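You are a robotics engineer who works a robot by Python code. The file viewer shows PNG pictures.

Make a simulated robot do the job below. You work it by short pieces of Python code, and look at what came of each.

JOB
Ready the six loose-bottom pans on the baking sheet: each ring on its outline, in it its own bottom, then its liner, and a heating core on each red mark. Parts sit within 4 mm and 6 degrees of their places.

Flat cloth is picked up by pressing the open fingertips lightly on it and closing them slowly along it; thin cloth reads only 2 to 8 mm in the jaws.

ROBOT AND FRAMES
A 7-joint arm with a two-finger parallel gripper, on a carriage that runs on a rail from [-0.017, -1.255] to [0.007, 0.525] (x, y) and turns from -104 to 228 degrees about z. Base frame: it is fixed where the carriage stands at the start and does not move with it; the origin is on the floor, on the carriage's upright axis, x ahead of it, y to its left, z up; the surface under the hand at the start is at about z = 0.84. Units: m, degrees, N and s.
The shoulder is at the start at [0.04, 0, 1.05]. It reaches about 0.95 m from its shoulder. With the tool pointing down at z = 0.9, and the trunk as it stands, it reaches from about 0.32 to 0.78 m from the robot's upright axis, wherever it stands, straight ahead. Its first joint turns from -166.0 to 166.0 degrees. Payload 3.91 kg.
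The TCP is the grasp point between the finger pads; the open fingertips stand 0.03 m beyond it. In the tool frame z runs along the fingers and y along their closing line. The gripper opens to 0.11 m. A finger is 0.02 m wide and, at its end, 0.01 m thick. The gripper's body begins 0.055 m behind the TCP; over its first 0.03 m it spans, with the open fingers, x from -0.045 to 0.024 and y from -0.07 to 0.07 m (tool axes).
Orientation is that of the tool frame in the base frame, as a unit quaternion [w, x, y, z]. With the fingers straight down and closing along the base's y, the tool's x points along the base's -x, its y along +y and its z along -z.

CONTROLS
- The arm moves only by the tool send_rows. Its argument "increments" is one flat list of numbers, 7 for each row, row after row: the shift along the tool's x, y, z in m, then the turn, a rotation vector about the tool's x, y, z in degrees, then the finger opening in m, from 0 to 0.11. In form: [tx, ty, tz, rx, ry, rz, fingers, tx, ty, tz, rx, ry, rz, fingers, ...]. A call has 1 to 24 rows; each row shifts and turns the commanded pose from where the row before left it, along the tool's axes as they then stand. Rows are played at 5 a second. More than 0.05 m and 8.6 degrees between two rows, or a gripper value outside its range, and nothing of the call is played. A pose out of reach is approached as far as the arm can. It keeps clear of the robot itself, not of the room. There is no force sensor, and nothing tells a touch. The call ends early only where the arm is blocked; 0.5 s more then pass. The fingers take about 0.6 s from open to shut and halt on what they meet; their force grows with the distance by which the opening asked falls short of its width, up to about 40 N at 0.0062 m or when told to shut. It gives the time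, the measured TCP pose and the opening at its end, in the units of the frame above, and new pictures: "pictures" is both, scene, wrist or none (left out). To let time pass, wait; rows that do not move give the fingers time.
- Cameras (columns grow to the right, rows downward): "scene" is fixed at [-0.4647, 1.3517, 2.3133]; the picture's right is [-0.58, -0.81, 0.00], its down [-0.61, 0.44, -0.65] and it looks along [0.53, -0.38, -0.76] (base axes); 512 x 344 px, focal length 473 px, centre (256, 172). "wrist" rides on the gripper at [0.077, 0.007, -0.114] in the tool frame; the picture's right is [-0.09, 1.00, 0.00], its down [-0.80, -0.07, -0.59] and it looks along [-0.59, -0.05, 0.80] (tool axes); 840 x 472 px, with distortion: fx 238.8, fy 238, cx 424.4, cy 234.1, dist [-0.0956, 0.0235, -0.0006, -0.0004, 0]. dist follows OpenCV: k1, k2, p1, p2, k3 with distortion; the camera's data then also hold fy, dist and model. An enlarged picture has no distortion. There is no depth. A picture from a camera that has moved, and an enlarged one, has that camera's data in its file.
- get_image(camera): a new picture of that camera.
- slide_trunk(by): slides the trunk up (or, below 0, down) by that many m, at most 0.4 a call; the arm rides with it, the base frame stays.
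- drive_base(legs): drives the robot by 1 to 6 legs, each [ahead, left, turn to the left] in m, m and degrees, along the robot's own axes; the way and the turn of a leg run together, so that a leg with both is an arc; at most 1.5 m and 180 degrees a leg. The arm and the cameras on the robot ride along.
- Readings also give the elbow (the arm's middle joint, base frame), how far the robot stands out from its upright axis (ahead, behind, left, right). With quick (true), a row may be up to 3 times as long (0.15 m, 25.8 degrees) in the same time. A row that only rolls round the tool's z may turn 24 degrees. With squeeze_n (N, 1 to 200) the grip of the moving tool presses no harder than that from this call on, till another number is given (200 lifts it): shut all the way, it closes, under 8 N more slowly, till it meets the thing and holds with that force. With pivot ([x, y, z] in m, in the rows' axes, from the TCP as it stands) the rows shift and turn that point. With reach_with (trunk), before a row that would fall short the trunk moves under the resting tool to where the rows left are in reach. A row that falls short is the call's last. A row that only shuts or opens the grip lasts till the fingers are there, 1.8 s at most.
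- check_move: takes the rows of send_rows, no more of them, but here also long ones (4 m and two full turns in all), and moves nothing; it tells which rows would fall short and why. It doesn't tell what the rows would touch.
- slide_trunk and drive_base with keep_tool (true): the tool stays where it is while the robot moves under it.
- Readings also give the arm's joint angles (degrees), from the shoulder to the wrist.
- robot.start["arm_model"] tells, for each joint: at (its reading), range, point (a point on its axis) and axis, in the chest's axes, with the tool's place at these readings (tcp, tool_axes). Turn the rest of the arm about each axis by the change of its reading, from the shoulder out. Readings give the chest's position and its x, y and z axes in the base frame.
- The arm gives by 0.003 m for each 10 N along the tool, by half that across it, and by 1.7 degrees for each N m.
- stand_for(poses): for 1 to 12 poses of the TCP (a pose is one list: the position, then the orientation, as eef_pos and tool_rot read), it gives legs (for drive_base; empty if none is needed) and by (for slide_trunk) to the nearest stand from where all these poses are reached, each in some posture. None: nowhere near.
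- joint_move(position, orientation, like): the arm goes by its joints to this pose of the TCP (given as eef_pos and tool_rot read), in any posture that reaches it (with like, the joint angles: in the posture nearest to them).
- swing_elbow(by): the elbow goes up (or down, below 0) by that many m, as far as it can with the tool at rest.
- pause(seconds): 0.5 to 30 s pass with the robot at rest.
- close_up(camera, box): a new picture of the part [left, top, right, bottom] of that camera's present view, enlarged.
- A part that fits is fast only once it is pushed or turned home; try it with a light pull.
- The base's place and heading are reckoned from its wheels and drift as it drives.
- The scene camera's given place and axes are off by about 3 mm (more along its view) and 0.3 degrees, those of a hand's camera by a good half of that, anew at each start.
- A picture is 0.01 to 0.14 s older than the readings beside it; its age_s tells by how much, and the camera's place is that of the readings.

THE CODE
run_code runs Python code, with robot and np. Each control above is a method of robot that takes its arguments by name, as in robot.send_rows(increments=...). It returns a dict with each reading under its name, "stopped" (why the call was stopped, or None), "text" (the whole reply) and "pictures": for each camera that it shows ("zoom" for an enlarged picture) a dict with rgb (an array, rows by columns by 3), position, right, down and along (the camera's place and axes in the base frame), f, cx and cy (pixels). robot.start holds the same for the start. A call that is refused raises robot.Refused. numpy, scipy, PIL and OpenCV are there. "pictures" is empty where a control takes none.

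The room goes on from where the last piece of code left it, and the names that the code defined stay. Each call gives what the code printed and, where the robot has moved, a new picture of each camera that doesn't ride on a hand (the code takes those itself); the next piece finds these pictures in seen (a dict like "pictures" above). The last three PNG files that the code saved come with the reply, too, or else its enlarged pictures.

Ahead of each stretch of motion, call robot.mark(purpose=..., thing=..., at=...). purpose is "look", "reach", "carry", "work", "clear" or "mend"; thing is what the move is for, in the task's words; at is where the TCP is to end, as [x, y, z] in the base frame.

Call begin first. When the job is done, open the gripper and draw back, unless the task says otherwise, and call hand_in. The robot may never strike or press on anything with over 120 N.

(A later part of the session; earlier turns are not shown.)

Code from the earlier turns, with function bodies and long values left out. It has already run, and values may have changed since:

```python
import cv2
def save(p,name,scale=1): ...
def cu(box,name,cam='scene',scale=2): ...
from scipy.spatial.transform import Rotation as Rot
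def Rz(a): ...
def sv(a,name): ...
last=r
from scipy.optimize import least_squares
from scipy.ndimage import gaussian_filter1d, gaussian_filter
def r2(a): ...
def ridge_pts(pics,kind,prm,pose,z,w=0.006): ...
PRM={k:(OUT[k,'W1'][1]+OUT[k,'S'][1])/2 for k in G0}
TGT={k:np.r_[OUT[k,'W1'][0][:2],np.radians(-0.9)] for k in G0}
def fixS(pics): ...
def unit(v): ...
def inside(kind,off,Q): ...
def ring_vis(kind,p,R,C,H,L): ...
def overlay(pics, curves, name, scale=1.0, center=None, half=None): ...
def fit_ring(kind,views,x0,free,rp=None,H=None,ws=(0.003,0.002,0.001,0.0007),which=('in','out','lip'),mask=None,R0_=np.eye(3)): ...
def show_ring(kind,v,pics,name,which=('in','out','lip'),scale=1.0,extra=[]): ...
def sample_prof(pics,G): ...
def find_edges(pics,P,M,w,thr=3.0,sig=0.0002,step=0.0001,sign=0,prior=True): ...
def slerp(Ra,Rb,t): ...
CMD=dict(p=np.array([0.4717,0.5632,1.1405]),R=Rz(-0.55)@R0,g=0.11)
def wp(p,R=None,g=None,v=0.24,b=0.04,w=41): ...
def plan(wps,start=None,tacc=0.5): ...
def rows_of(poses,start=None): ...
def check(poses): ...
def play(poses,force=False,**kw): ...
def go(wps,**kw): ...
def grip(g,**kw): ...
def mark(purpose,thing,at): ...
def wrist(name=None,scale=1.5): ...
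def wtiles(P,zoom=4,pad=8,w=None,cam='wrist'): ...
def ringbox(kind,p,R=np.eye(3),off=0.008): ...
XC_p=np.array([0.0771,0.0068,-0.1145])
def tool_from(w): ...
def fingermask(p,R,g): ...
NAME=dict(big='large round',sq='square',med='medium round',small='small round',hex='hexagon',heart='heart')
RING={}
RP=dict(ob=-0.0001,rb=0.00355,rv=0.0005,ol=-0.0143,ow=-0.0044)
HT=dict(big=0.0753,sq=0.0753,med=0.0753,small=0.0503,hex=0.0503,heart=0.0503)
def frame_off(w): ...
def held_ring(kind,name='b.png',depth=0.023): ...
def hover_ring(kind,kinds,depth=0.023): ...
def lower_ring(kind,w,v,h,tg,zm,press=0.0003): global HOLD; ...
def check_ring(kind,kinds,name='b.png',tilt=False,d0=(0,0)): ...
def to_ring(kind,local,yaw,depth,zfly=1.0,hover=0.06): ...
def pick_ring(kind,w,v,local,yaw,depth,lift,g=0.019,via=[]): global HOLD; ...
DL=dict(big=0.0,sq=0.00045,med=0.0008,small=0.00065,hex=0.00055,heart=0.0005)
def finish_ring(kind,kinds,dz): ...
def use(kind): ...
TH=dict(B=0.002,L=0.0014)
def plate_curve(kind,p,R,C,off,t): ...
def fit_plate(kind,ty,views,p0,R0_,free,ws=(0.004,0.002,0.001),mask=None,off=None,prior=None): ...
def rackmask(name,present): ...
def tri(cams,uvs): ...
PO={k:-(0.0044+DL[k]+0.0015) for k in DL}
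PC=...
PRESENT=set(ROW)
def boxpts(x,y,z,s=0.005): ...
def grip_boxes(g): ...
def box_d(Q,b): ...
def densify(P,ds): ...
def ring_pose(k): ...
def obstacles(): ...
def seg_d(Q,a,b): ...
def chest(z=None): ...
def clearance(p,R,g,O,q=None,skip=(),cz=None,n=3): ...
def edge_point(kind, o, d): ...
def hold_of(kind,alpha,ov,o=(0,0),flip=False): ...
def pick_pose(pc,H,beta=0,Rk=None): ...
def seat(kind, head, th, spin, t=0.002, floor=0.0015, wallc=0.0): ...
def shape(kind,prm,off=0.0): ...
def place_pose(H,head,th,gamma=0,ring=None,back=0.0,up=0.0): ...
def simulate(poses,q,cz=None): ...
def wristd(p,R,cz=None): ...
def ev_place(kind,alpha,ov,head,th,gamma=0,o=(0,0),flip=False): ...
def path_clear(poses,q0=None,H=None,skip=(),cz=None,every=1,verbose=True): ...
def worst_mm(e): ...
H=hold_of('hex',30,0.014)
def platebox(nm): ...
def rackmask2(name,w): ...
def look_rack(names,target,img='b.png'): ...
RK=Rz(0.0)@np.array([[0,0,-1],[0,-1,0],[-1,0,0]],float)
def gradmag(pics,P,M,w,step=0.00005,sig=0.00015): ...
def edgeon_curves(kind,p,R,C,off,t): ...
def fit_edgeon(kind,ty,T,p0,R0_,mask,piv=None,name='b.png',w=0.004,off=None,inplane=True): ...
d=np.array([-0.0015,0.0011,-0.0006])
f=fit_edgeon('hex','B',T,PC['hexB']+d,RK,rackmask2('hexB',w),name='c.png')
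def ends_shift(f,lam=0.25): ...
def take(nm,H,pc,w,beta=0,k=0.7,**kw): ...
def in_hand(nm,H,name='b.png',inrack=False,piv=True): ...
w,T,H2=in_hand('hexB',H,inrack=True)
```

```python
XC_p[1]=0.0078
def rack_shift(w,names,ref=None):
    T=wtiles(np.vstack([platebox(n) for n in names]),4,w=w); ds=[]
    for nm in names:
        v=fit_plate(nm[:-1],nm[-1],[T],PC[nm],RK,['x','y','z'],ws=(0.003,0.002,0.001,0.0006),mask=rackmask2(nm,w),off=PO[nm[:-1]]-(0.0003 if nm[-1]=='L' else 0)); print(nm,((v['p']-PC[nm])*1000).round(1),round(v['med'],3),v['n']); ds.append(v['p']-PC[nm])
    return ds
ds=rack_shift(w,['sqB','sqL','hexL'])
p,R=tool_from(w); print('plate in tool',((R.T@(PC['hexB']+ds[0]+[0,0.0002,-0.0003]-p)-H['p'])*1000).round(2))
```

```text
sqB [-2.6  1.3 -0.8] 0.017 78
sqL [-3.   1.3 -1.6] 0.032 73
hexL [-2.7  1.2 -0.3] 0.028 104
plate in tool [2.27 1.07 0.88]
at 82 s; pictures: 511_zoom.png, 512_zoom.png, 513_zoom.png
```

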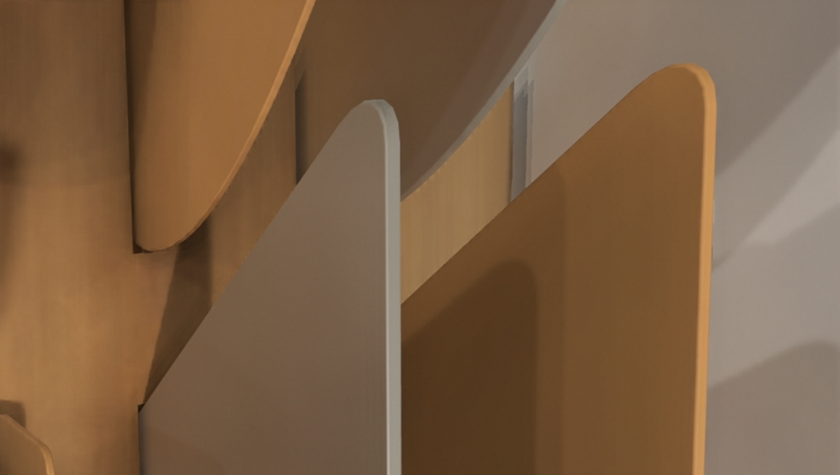

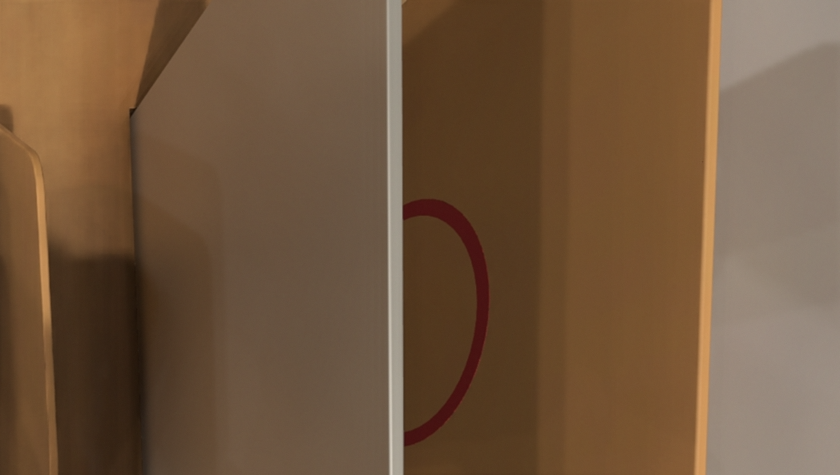

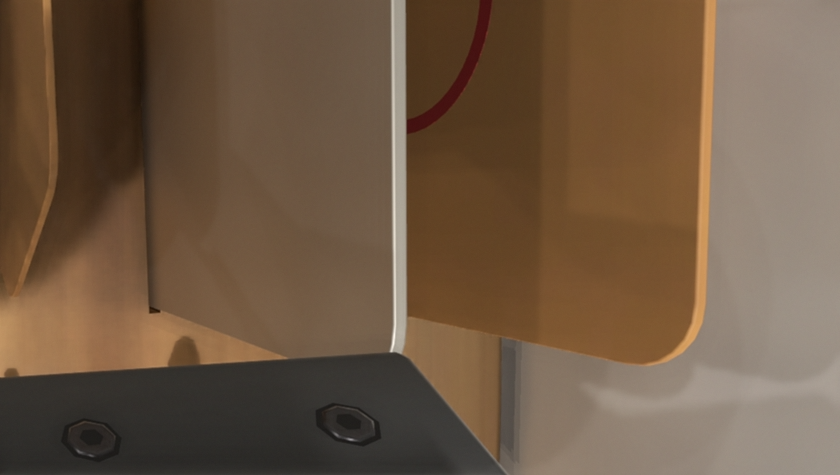

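```python
for nm in PC: PC[nm]=PC[nm]+[-0.0022,0.0012,-0.0004]
H1=dict(H); H1['p']=H['p']+[0.0022,0,0.0007]
PRESENT.discard('hexB')
def carry_plan(H,head,th,gamma=0,up=0.05,mid=(-0.05,-0.03,0.13),back=0.003,extra=[],lift=0.04,top=0.085):
    pp=CMD['p']; tp,tR=place_pose(H,head,th,gamma,back=back,up=up)
    return plan([wp(pp+[0,0,lift],v=0.07,b=0.010),wp(pp+mid,b=0.05)]+extra+[wp(tp+[0,0,top],tR,b=0.04),wp(tp,v=0.12)])
C_=carry_plan(H1,90,36,top=0.075); path_clear(C_,H=H1)
mark('carry','hexagon bottom',place_pose(H1,90,36)[0])
play(C_)
w,T,H2=in_hand('hexB',H1); save(w,'a.png',1.5)
def see_ring(kind,w,name='c.png',H=None):
    use(kind); p,R=tool_from(w); rp,rR=ring_pose(kind); T=wtiles(ringbox(kind,rp,rR),4,w=w); fm=fingermask(p,R,max(last['opening'],0.0))
    def m(P,C):
        ok=fm(P,C)
        if H is not None:
            pc=p+R@H['p']; Rp=R@H['R']; n=Rp[:,2]
            for s in(-0.002,0,0.002):
                t=((pc+n*s-C)@n)/((P-C)@n); Q=C+(P-C)*t[:,None]; ok&=~((t>0)&(t<1)&(inside(kind,PO[kind],((Q-pc)@Rp)[:,:2])<0.003))
        return ok
    fr=['x','y','z']+(['rz'] if kind in('sq','hex','heart') else [])
    v=fit_ring(kind,[T],np.r_[rp,RING[kind][2]],fr,ws=(0.003,0.002,0.001,0.0006),mask=m); print('ring',((v['p']-rp)*1000).round(1),round(np.degrees(v['rz']-RING[kind][2]),2),round(v['med'],3),v['n'],'frame',(frame_off(w)[0]*1000).round(1))
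    ex=[]
    if H is not None:
        P=shape(kind,PRM[kind],PO[kind])[0]; ex=[(np.c_[P,np.zeros(len(P))][::3]@(R@H['R']).T+p+R@H['p'],(0,255,0))]
    show_ring(kind,v,T,name,extra=ex); return v
v=see_ring('hex',w,H=H2)
```

```text
rows 21 ik err 0.0 q end [ -9.  36. -55. 127.  56.  94.  97.] q min [-38.  23. -60.  70.  51.  71.  74.] max [ -9.  52. -36. 127.  62.  97. 106.] max step 7.0
   [((0.4, 1), ('plate', 'rack')), ((7.8, 20), ('plate', 'ring hex')), ((25.1, 8), ('plate', 'cores')), ((28.4, 0), ('tip+', 'hexL')), ((29.9, 20), ('plate', 'ring big')), ((31.9, 0), ('plate', 'heartL')), ((33.2, 0), ('fin+', 'hexL'))]
t 86.5 pos [0.3592 0.4496 0.9685] err mm [-1.3 -0.5 -0. ] rot err [ 0.36 -0.05  0.22] open 0.0007 q [-8.9, 36.5, -56.1, 127.4, 55.8, 95.2, 95.9] chest z 1.0488 stopped None
in hand: tilt [-0.02  0.   -0.35] shift [0.04 0.14 0.02] [None, (np.float64(0.05), 213)] 0.076 138
ring [-1.3  1.   0.7] -0.13 0.108 308 frame [ 1.6  0.1 -0.9]
at 87 s; pictures: scene, b.png, a.png, c.png
```

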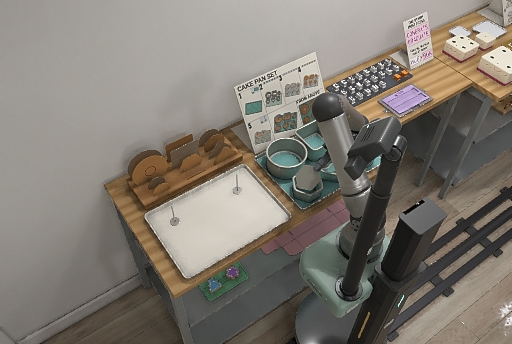

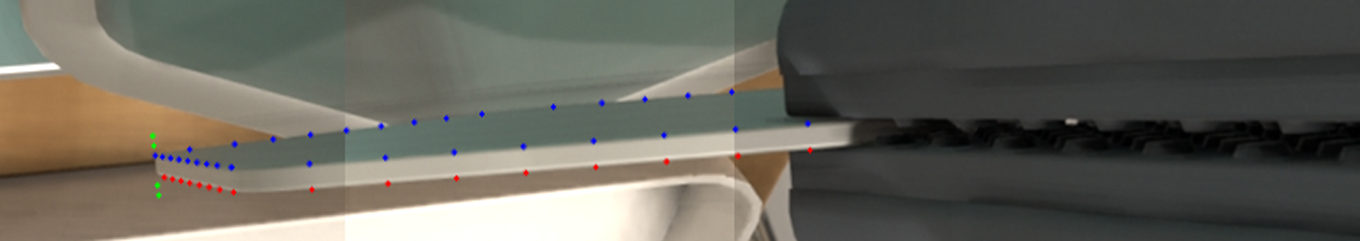

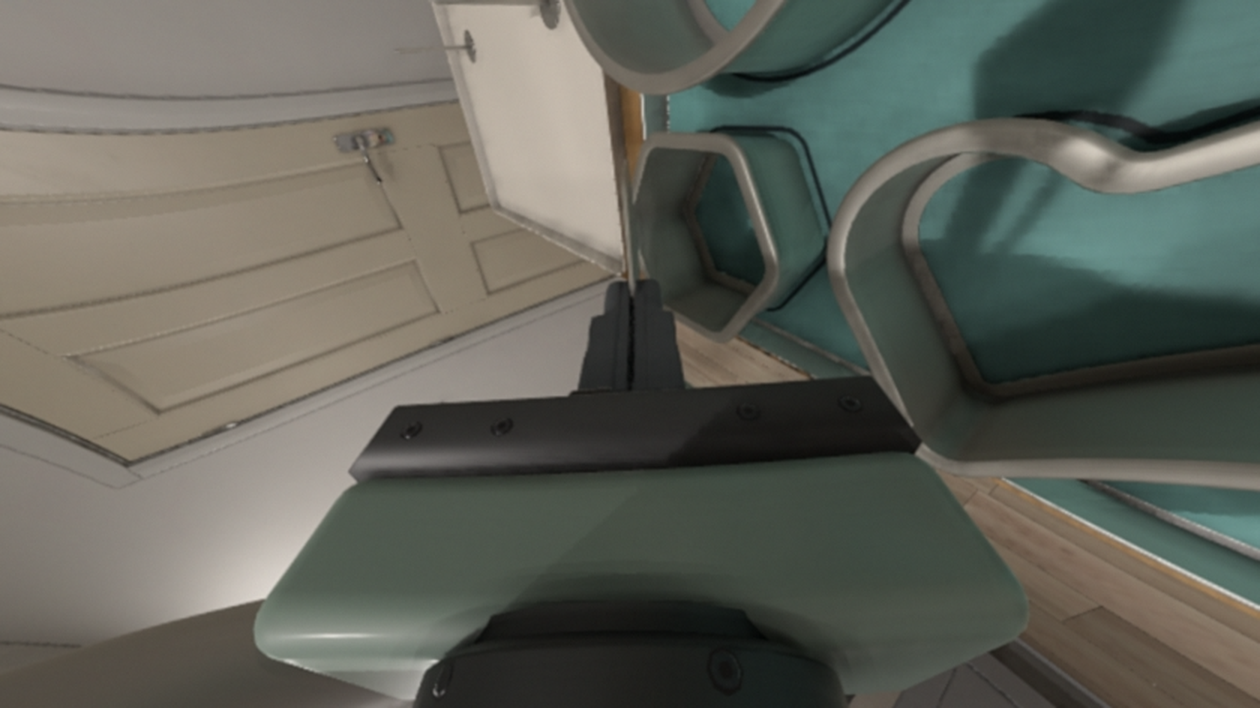

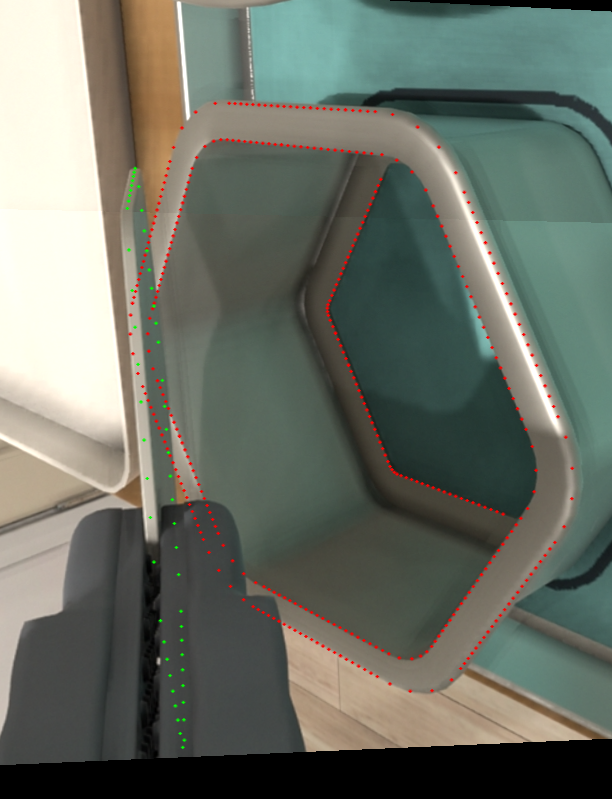

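```python
def ring_cmd(v,w): return v['p']+frame_off(w)[0],Rz(np.degrees(v['rz'])) 
def status(H,v,w,head):
    p,R=tool_from(w); k=H['kind']; rR=Rz(np.degrees(v['rz'] if k in('sq','hex','heart') else RING[k][2])); P=densify(shape(k,PRM[k],PO[k])[0],0.001); Q=(np.vstack([np.c_[P,np.full(len(P),s*0.001)] for s in(-1,1)])@(R@H['R']).T+p+R@H['p']-v['p'])@rR
    low=Q[Q[:,2].argmin()]; Qi=Q[Q[:,2]<HT[k]]; use(k); h=np.array([np.cos(np.radians(head)),np.sin(np.radians(head)),0]); lat=np.cross([0,0,1],h); c=(p+R@H['p']-v['p'])@rR
    W=-(0.0044+DL[k]); gap=-inside(k,W,Qi[:,:2]).max() if len(Qi) else np.nan
    Pr=np.vstack([np.c_[densify(shape(k,PRM[k],o-DL[k])[0],0.001),np.full(len(densify(shape(k,PRM[k],o-DL[k])[0],0.001)),HT[k]+z)] for o,z in((-0.0042,-0.0005),(-0.0025,0.001),(0.002,0.001))])@rR.T+v['p']; L=(Pr-p)@R
    fg=min(box_d(L,b).min() for n,b in grip_boxes(max(last['opening'],0)).items())
    print('low edge: height %.1f, on lip by %.1f | wall gap %.1f | lateral %.1f | finger-rim %.1f | tilt %.1f'%(low[2]*1000,inside(k,RP['ol'],low[None,:2])[0]*1000,gap*1000,c@lat*1000,fg*1000,np.degrees(np.arccos(abs((R@H['R'])[2,2])))))
def insert(H,v,w,head,th,gamma=0,back=0.003,up=0.010,vel=0.07,pre=True):
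    k=H['kind']; rg=(v['p']+frame_off(w)[0],Rz(np.degrees(v['rz'] if k in('sq','hex','heart') else RING[k][2])))
    tp,tR=place_pose(H,head,th,gamma,ring=rg,back=back,up=up); hh=CMD['p'][2]-tp[2]
    wps=([wp(tp+[0,0,hh*0.7],tR,v=vel,b=0.005)] if pre else [])+[wp(tp,tR,v=vel)]
    go(wps)
    w=wrist(); v=see_ring(k,w,H=H); status(H,v,w,head); return w,v
HH=dict(H2)
w,v=insert(HH,v,w,90,36)
```

```text
t 87.8 pos [0.3604 0.4514 0.9271] err mm [-0.2  0.1 -1.3] rot err [-0.28 -0.06  0.04] open 0.0007 q [-6.3, 41.9, -52.3, 128.0, 59.4, 92.6, 91.7] chest z 1.0488 stopped None
ring [-0.6  0.7  0.1] 0.17 0.078 293 frame [0.6 0.1 0.7]
low edge: height 10.2, on lip by 1.5 | wall gap 1.1 | lateral -0.3 | finger-rim 15.5 | tilt 36.2
at 88 s; pictures: scene, c.png
```

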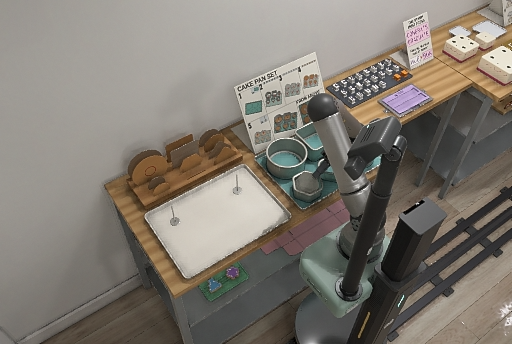

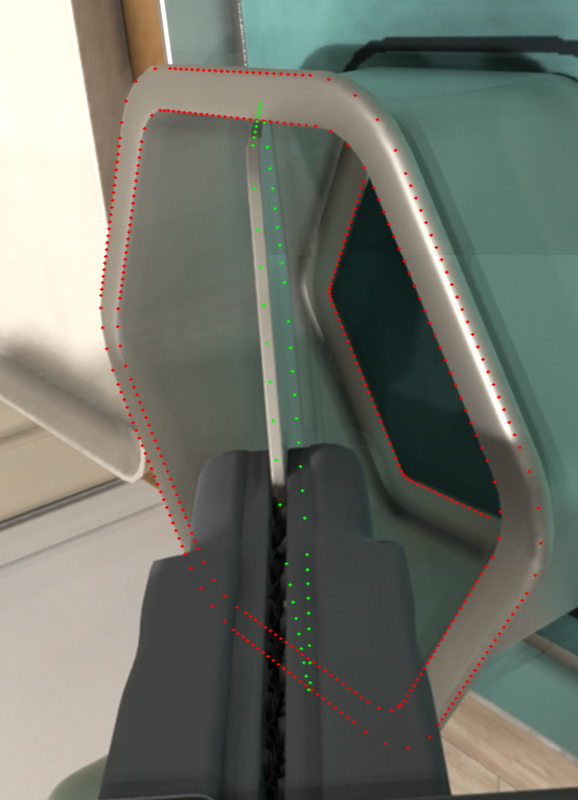

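```python
w,v=insert(HH,v,w,90,36,back=0.0008,up=0.001,vel=0.04,pre=False)
```

```text
t 88.5 pos [0.3589 0.4544 0.9187] err mm [-1.8  1.2 -1.7] rot err [-0.17 -0.12  0.1 ] open 0.0007 q [-6.1, 42.9, -51.5, 128.1, 60.0, 92.0, 90.8] chest z 1.0487 stopped None
ring [-2.6  1.5  1.1] -0.02 0.073 269 frame [ 2.3 -1.1  0.1]
low edge: height 1.6, on lip by 3.8 | wall gap 0.4 | lateral -0.2 | finger-rim 10.4 | tilt 36.3
at 88 s; pictures: scene, c.png
```

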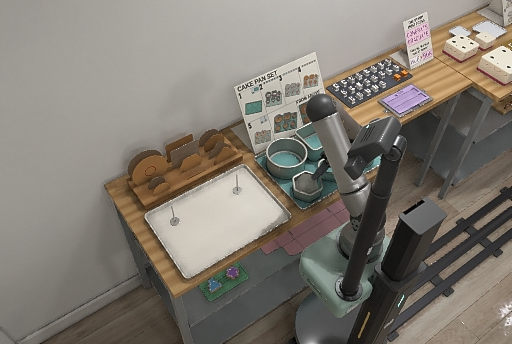

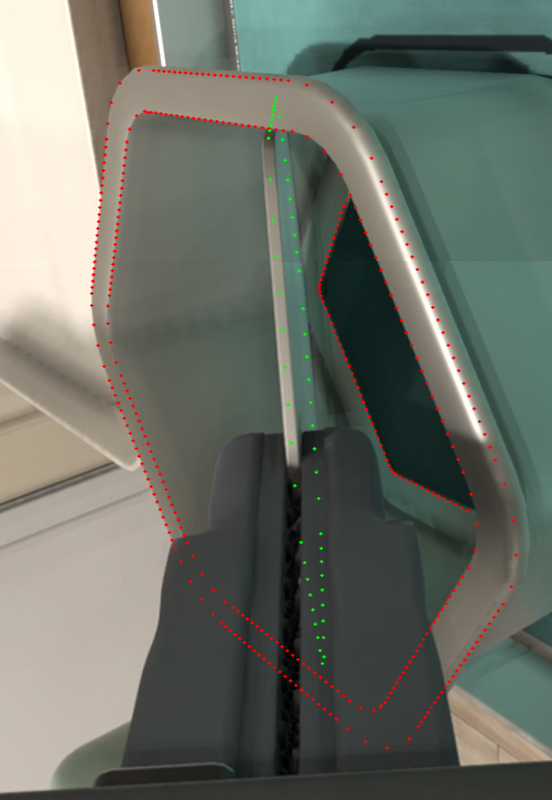

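```python
def release_plan(H,g=0.010,delta=22,out=0.05,nxt=[]):
    p,R=CMD['p'],CMD['R']; s=1 if R[2,1]<0 else -1      # which finger is the lower one
    E=p+R@[0,s*g/2,0.03-H['ov']+0.0007]; ax=unit(np.cross(R[:,2],[0,0,-1.])); wps=[]
    for a,o in((delta*0.4,0),(delta*0.8,0.0)):
        D=Rot.from_rotvec(ax*np.radians(a)).as_matrix(); wps.append(wp(E+D@(p-E)-D@R[:,2]*o,D@R,g=g,b=0.01,w=35))
    D=Rot.from_rotvec(ax*np.radians(delta)).as_matrix(); R2=D@R; p2=E+D@(p-E)
    wps.append(wp(p2-R2[:,2]*0.003,R2,b=0.008,w=35)); wps.append(wp(p2-R2[:,2]*out,R2,v=0.15,b=0.02))
    return plan(wps+nxt)
mark('clear','hexagon bottom',CMD['p']+[0,-0.02,0.05])
grip(0.010)
w=wrist(); z=cu([370,110,530,250],'a.png','wrist',1.5)
Rl=release_plan(HH); path_clear(Rl); print(check(Rl)); print(rows_of(Rl).round(4))
```

```text
t 89.0 pos [0.3589 0.4543 0.9187] err mm [-1.8  1.1 -1.7] rot err [-0.28 -0.12  0.1 ] open 0.0097 q [-6.1, 42.9, -51.4, 128.1, 60.0, 92.0, 90.8] chest z 1.0487 stopped None
rows 7 ik err 0.0 q end [-25.  31. -68. 130.  51.  77. 104.] q min [-25.  31. -68. 128.  51.  74.  92.] max [ -7.  42. -52. 133.  60.  91. 104.] max step 6.0
   [((6.4, 3), ('tip+', 'ring hex')), ((10.2, 0), ('fin+', 'ring hex')), ((13.3, 0), ('body', 'ring heart')), ((23.7, 0), ('fin+', 'ring heart')), ((24.5, 3), ('tip-', 'ring hex')), ((27.9, 0), ('motor', 'ring heart')), ((31.3, 1), ('fin-', 'ring hex'))]
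every row is in reach
[[-0.0000e+00 -4.0000e-04  2.0000e-04 -1.4284e+00  8.8000e-03  0.0000e+00
   1.0000e-02]
 [-0.0000e+00 -1.2000e-03  4.0000e-04 -4.2765e+00  2.6200e-02  0.0000e+00
   1.0000e-02]
 [-0.0000e+00 -1.8000e-03  7.0000e-04 -6.4075e+00  3.9300e-02 -0.0000e+00
   1.0000e-02]
 [-0.0000e+00 -2.0000e-03 -1.0000e-04 -6.5196e+00  3.9900e-02  0.0000e+00
   1.0000e-02]
 [-0.0000e+00 -2.0000e-03 -1.6400e-02 -3.3676e+00  2.0600e-02 -0.0000e+00
   1.0000e-02]
 [-0.0000e+00  0.0000e+00 -2.4100e-02  0.0000e+00  0.0000e+00  0.0000e+00
   1.0000e-02]
 [-0.0000e+00 -0.0000e+00 -8.4000e-03  0.0000e+00  0.0000e+00  0.0000e+00
   1.0000e-02]]
at 89 s; pictures: scene, a.png
```

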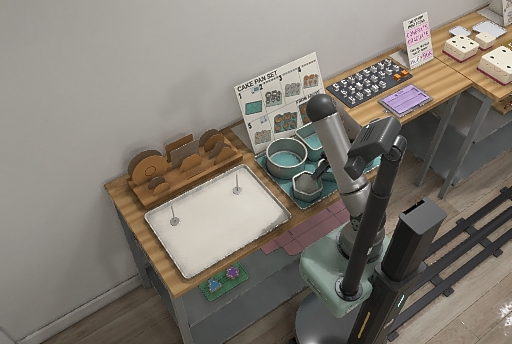

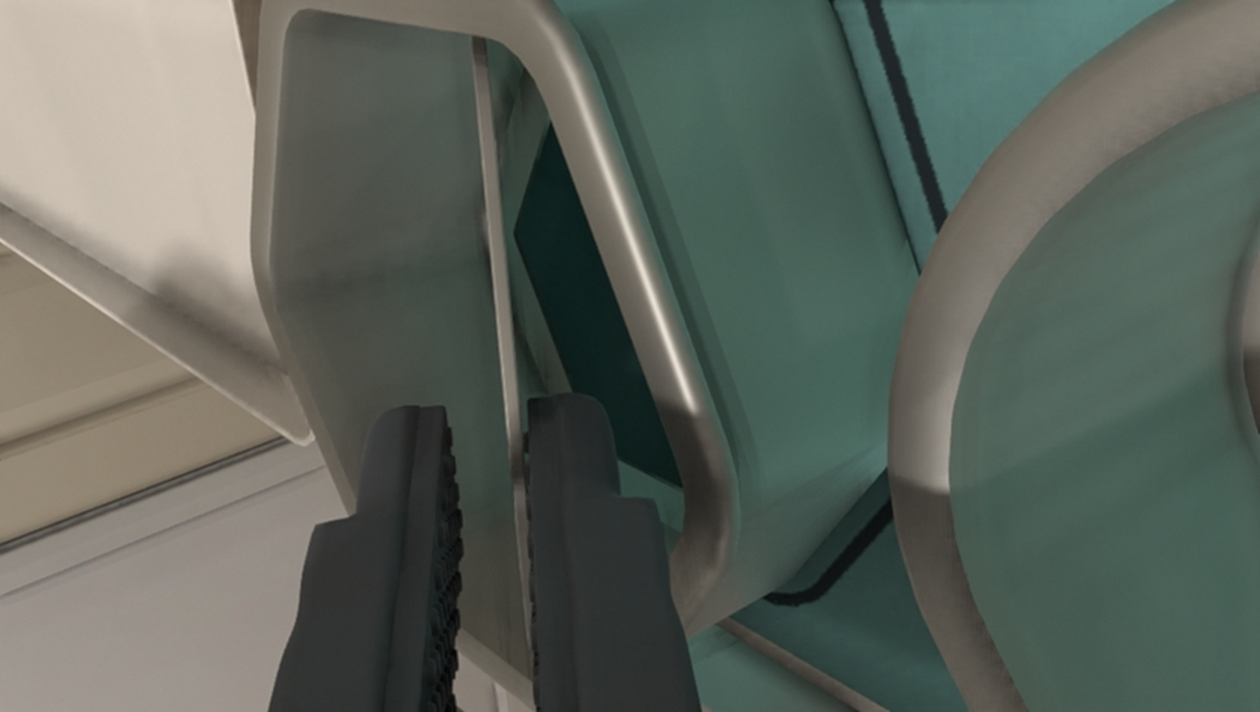

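```python
play(Rl)
w=wrist('a.png'); v=see_ring('hex',w,'b.png')
z=cu([280,160,340,210],'c.png')
```

```text
t 90.8 pos [0.3602 0.4321 0.966 ] err mm [-0.1 -0.5  0.3] rot err [-0.08 -0.28 -0.07] open 0.0096 q [-25.4, 31.1, -69.3, 129.9, 51.7, 77.2, 103.5] chest z 1.0493 stopped None
ring [-0.9  1.8  0.5] -0.0 0.083 231 frame [ 0.5  0.3 -1.2]
at 91 s; pictures: scene, a.png, b.png, c.png
```

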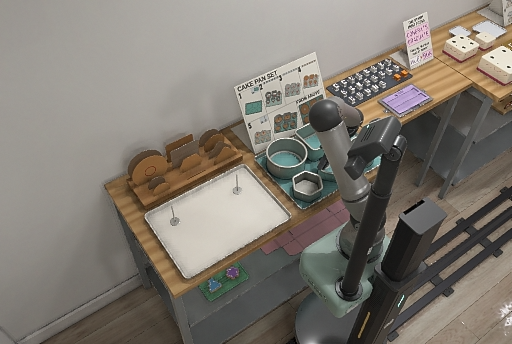

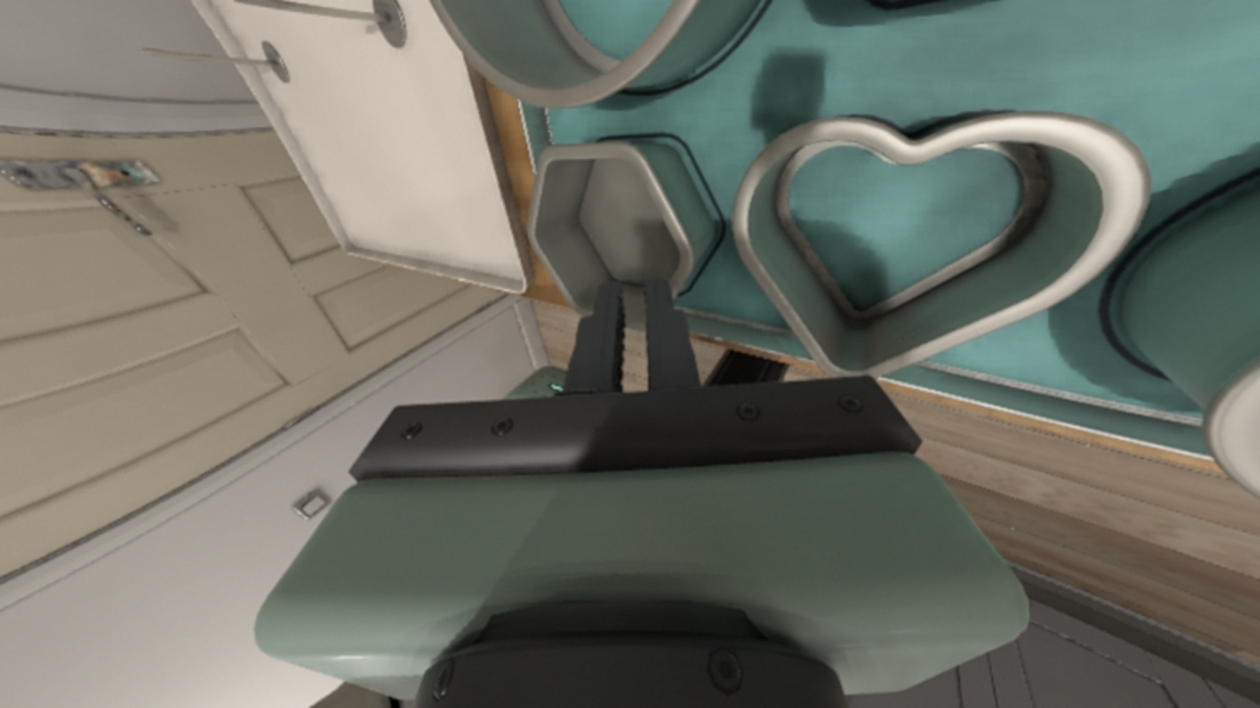

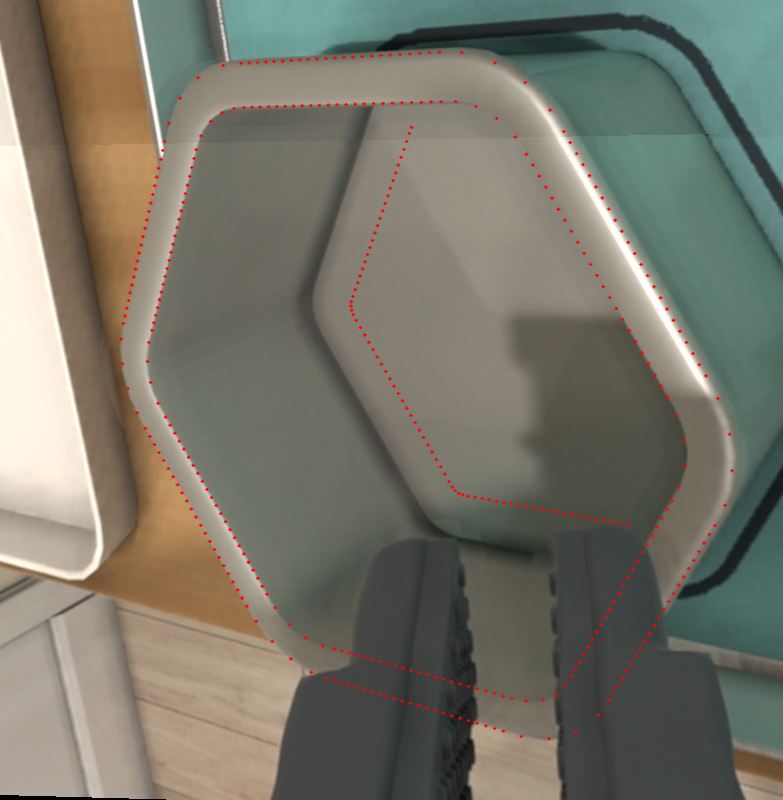

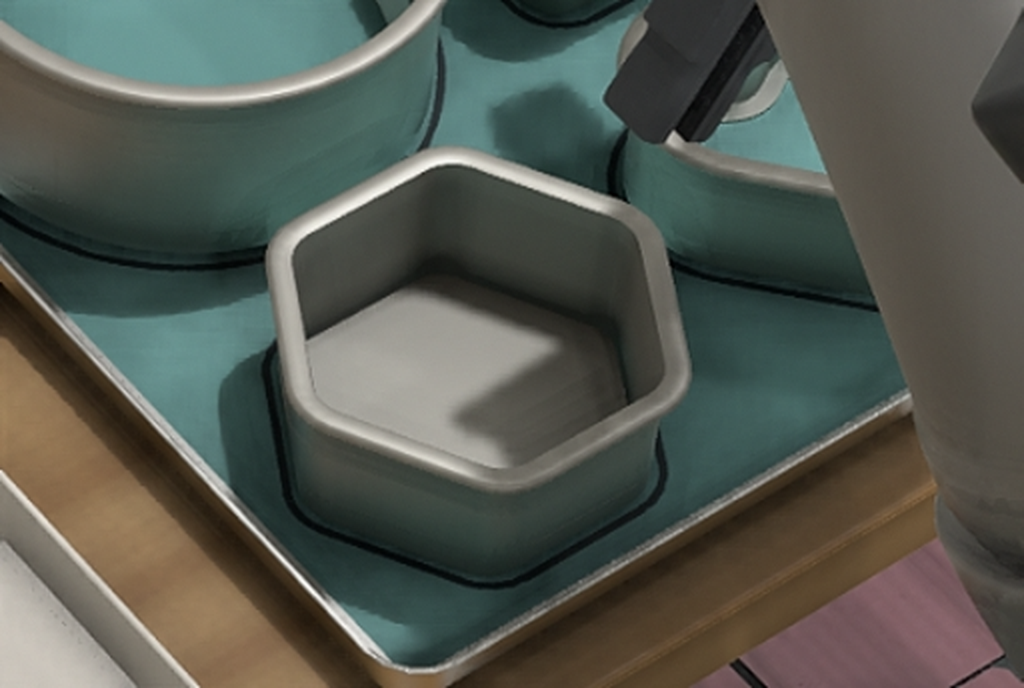

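```python
def ring_vs_outline(kind,T,v,mask=None):
    # outline of this ring in the same picture, on the mat under the fitted ring
    pose=np.r_[TGT[kind][:2]+(v['p'][:2]-RING[kind][:2]),TGT[kind][2]]; C=np.array(T[0]['position']); z=v['z']
    Q,idx=ridge_pts(T,kind,PRM[kind],pose,z,0.004)
    if len(Q)<12: return None
    P,N=shape(kind,PRM[kind]); R=r2(pose[2]); P=P[idx]@R.T+pose[:2]; N=N[idx]@R.T
    s=least_squares(lambda x:np.r_[((Q-P-x)*N).sum(1)*1000,x*300],[0,0],loss='cauchy',f_scale=0.3,x_scale=0.001); return v['p'][:2]-(pose[:2]+s.x),len(Q)
def check_plate(nm,name='b.png',scene=True):
    k,ty=nm[:-1],nm[-1]; use(k); w=wrist(); rp,rR=ring_pose(k); fm=fingermask(*tool_from(w),last['opening']); views=[]; ims=[]
    for cam in ('wrist','scene') if scene else ('wrist',):
        T=wtiles(ringbox(k,rp,rR),4,w=w) if cam=='wrist' else fixS(wtiles(ringbox(k,rp,rR),6,cam='scene',pad=3))
        m=fm if cam=='wrist' else None; fr=['x','y']+(['z'] if cam=='wrist' else [])+(['rz'] if k in('sq','hex','heart') else [])
        v=fit_ring(k,[T],np.r_[rp,RING[k][2]],fr,ws=(0.003,0.002,0.001,0.0006),mask=m,which=('in','out'))
        o=ring_vs_outline(k,T,v); print(cam,'ring',((v['p']-rp)*1000).round(1),round(v['med'],3),v['n'],'vs outline',None if o is None else ((o[0]*1000).round(1),o[1]))
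        C=np.array(T[0]['position']); P,N=shape(k,PRM[k],PO[k]); cur=[]
        for zz,col in(((0.0035 if ty=='B' else 0.0049),(0,255,0)),):
            L=np.c_[P,np.full(len(P),zz)]@v['R'].T+v['p']; ok=ring_vis(k,v['p'],v['R'],C,HT[k],L); N3=np.c_[N,np.zeros(len(N))]@v['R'].T
            if m: ok&=m(L,C)
            cur.append((L[ok][::2],col))
        ims.append(cv2.resize(show_ring(k,v,T,None,('in','out'),extra=cur)[0],(750,700)))
    sv(np.hstack(ims),name)
check_plate('hexB')
```

```text
wrist ring [-0.9  1.9  0.4] 0.079 223 vs outline (array([-0.8,  1.9]), 42)
scene ring [-0.5 -0.6  0. ] 0.192 289 vs outline None
at 91 s; pictures: b.png
```

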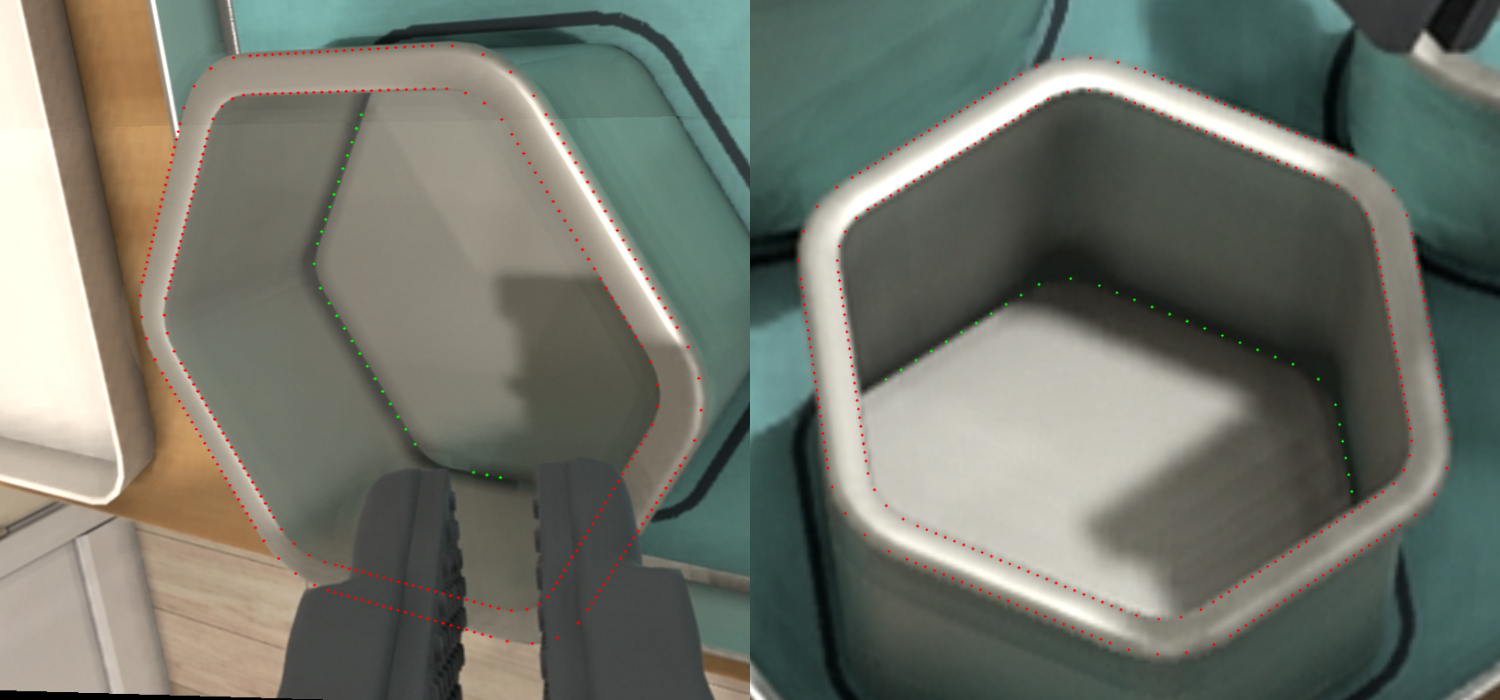

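```python
RING['hex']=TGT['hex']+np.r_[-0.0008,0.0014,RING['hex'][2]-TGT['hex'][2]]
WORD=dict(B='bottom',L='liner')
def label(nm): return NAME[nm[:-1]]+' '+WORD[nm[-1]]
def reach_plan(nm,H,beta=0,via=None,standoff=0.04,g=0.02):
    pp,pR=pick_pose(PC[nm],H,beta); hov=pp-pR[:,2]*standoff; p0=CMD['p']
    pre=hov-pR[:,2]*0.045+[-0.035,0,0.0]
    wps=(via if via is not None else [wp([p0[0]+0.02,p0[1]+0.02,max(p0[2]+0.04,1.03)],slerp(CMD['R'],pR,0.12),b=0.05)])+[wp(pre,pR,g=g,b=0.04),wp(hov)]
    return plan(wps),pp
def at_rack(nm,H,nb,beta=0):
    w=wrist('a.png'); ds=rack_shift(w,nb) if nb else []; d=np.median(ds,axis=0) if ds else np.zeros(3)
    T=wtiles(platebox(nm),5,w=w)
    f=fit_edgeon(nm[:-1],nm[-1],T,PC[nm]+d,RK,rackmask2(nm,w),name='b.png',off=PO[nm[:-1]]-(0.0003 if nm[-1]=='L' else 0))
    print('edge-on',((f['p']-PC[nm])*1000).round(2),np.degrees(Rot.from_matrix(f['R']@RK.T).as_rotvec()).round(2),f['info'],round(f['med'],3),f['n'],'frame',(frame_off(w)[0]*1000).round(1))
    return w,f,d
H=hold_of('hex',30,0.014)
A,pp=reach_plan('hexL',H); path_clear(A)
mark('reach',label('hexL'),pp); play(A)
w,f,d=at_rack('hexL',H,['sqB','sqL'])
```

```text
rows 15 ik err 0.0 q end [-31.  57. -40.  59.  65.  79.  78.] q min [-39.  23. -72.  59.  47.  77.  76.] max [-27.  57. -40. 129.  65.  79. 106.] max step 10.0
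   [((20.2, 14), ('tip+', 'sqB')), ((22.8, 14), ('fin+', 'sqB')), ((27.9, 14), ('tip+', 'hexL')), ((27.9, 14), ('tip-', 'hexL')), ((46.4, 0), ('tip+', 'ring hex')), ((50.2, 14), ('tip-', 'sqB')), ((51.3, 0), ('tip+', 'ring heart'))]
t 94.1 pos [0.7024 0.7695 0.9892] err mm [-0.9  0.  -2. ] rot err [0.23 0.04 0.18] open 0.0204 q [-30.6, 56.5, -39.5, 59.6, 64.2, 78.7, 77.7] chest z 1.0514 stopped None
sqB [ 0.8 -1.5 -0.6] 0.035 94
sqL [ 0.5 -1.8 -2.5] 0.038 108
edge-on [ 0.82 -1.68 -1.6 ] [ 0.   -0.12  0.01] [(np.float64(0.5), 158), (np.float64(0.65), 99)] 0.039 181 frame [1.4 1.8 1.3]
at 94 s; pictures: scene, a.png, b.png
```

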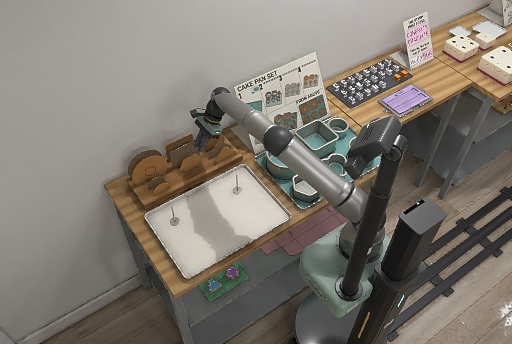

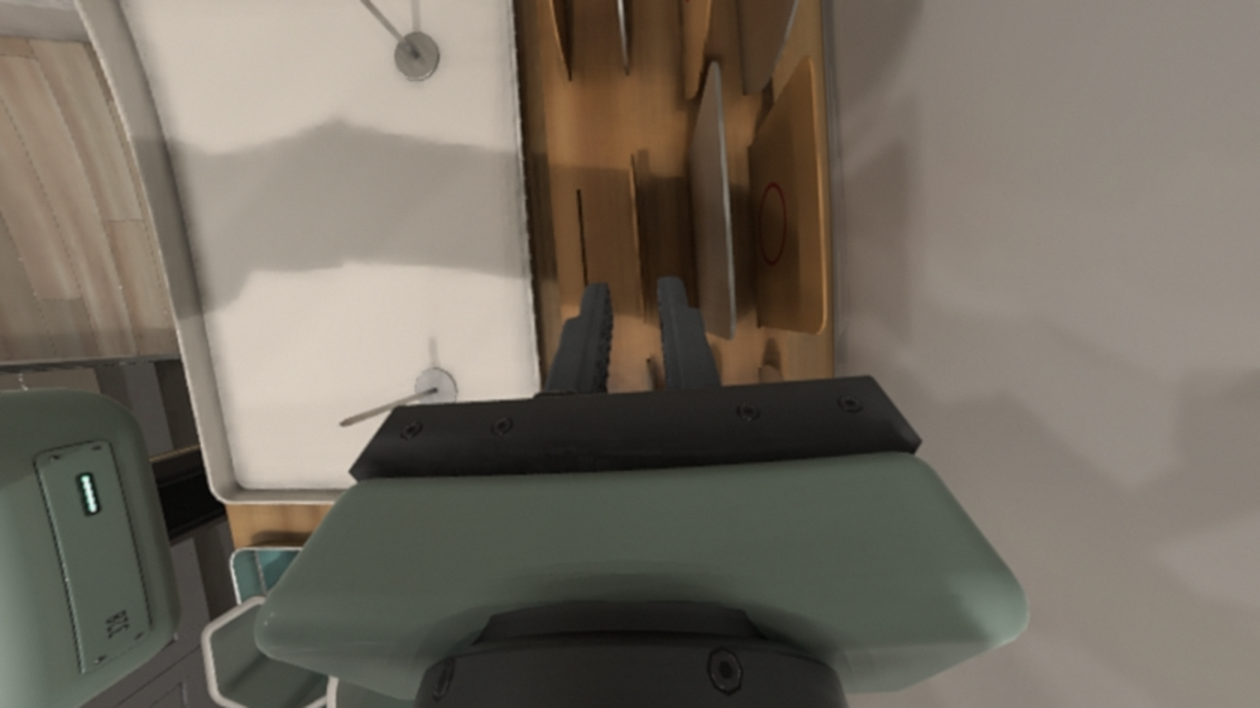

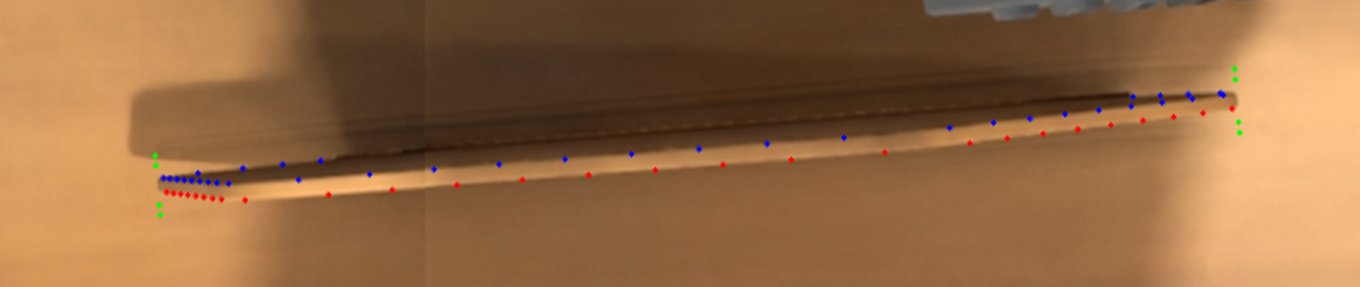

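```python
def rack_shift(w,names,ref=None):
    T=wtiles(np.vstack([platebox(n) for n in names]),4,w=w); ds=[]
    for nm in names:
        v=fit_plate(nm[:-1],nm[-1],[T],PC[nm],RK,['x','y','z'],ws=(0.003,0.002,0.001,0.0006),mask=rackmask2(nm,w)); print(nm,((v['p']-PC[nm])*1000).round(1),round(v['med'],3),v['n']); ds.append(v['p']-PC[nm])
    return ds
def grasp(nm,H,pc,w,nb,beta=0,**kw):
    d0=rack_shift(w,nb[:1])[0] if nb else None
    take(nm,H,pc,w,beta,**kw); assert -0.002<last['opening']<0.003
    w2=wrist(); p,R=tool_from(w2); H1=dict(H)
    if nb:
        d1=rack_shift(w2,nb[:1])[0]; pcn=pc+d1-d0; sh=R.T@(pcn-p)-H['p']; print('in tool',(sh*1000).round(1))
        H1['p']=H['p']+sh*[1,0,1]; H1['ov']=H['ov']-sh[2]
    return H1,w2
H1,w2=grasp('hexL',H,PC['hexL']+[0.0008,-0.0015,-0.0007],w,['sqB'])
_,_,Hc=in_hand('hexL',H1,inrack=True)
PRESENT.discard('hexL')
def carry(nm,H,head,th,gamma=0,**kw):
    C_=carry_plan(H,head,th,gamma,**kw); path_clear(C_,H=H)
    mark('carry',label(nm),place_pose(H,head,th,gamma)[0]); play(C_)
    w,T,H2=in_hand(nm,H); save(w,'a.png',1.2); v=see_ring(nm[:-1],w,H=H2); return w,v,H2
w,v,HH=carry('hexL',H1,90,35,top=0.075,mid=(-0.06,-0.03,0.13),up=0.052)
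```

```text
sqB [ 0.9 -1.5 -0.7] 0.033 93
t 95.4 pos [0.7036 0.789  0.9561] err mm [-1.5 -0.2 -0.6] rot err [ 0.18 -0.02  0.08] open 0.0204 q [-31.4, 59.2, -37.9, 59.4, 65.2, 75.3, 77.7] chest z 1.0514 stopped None
t 96.1 pos [0.7038 0.7891 0.9561] err mm [-1.3 -0.1 -0.6] rot err [ 0.23 -0.08 -0.02] open 0.0 q [-31.4, 59.2, -37.9, 59.4, 65.2, 75.2, 77.7] chest z 1.0514 stopped None
sqB [ 0.4 -1.1  0.7] 0.03 73
in tool [-0.8  0.1 -2.1]
in hand: tilt [-0.04  0.   -0.48] shift [0.37 0.28 0.06] [None, (np.float64(0.4), 100)] 0.058 107
rows 21 ik err 0.0 q end [ -9.  38. -56. 127.  57.  96.  95.] q min [-37.  25. -62.  57.  53.  76.  79.] max [ -9.  59. -38. 127.  65.  99. 105.] max step 8.0
   [((1.9, 0), ('plate', 'rack')), ((8.7, 20), ('plate', 'ring hex')), ((23.4, 0), ('fin+', 'sqB')), ((28.4, 0), ('tip+', 'sqB')), ((28.4, 9), ('plate', 'cores')), ((30.8, 20), ('plate', 'ring big')), ((31.0, 0), ('plate', 'heartB'))]
t 100.8 pos [0.3621 0.4518 0.9651] err mm [-0.9  0.1 -2.1] rot err [-0.23  0.07  0.02] open 0.0 q [-10.3, 38.5, -57.5, 127.3, 57.3, 96.8, 95.0] chest z 1.0488 stopped None
in hand: tilt [ 1.94 -0.    0.78] shift [-2.97 -1.75 -0.47] [None, (np.float64(-3.2), 16)] 0.071 100
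ring [-1.7 -0.4  1.1] -0.24 0.103 261 frame [1.7 0.4 0.1]
at 101 s; pictures: scene, b.png, a.png, c.png
```

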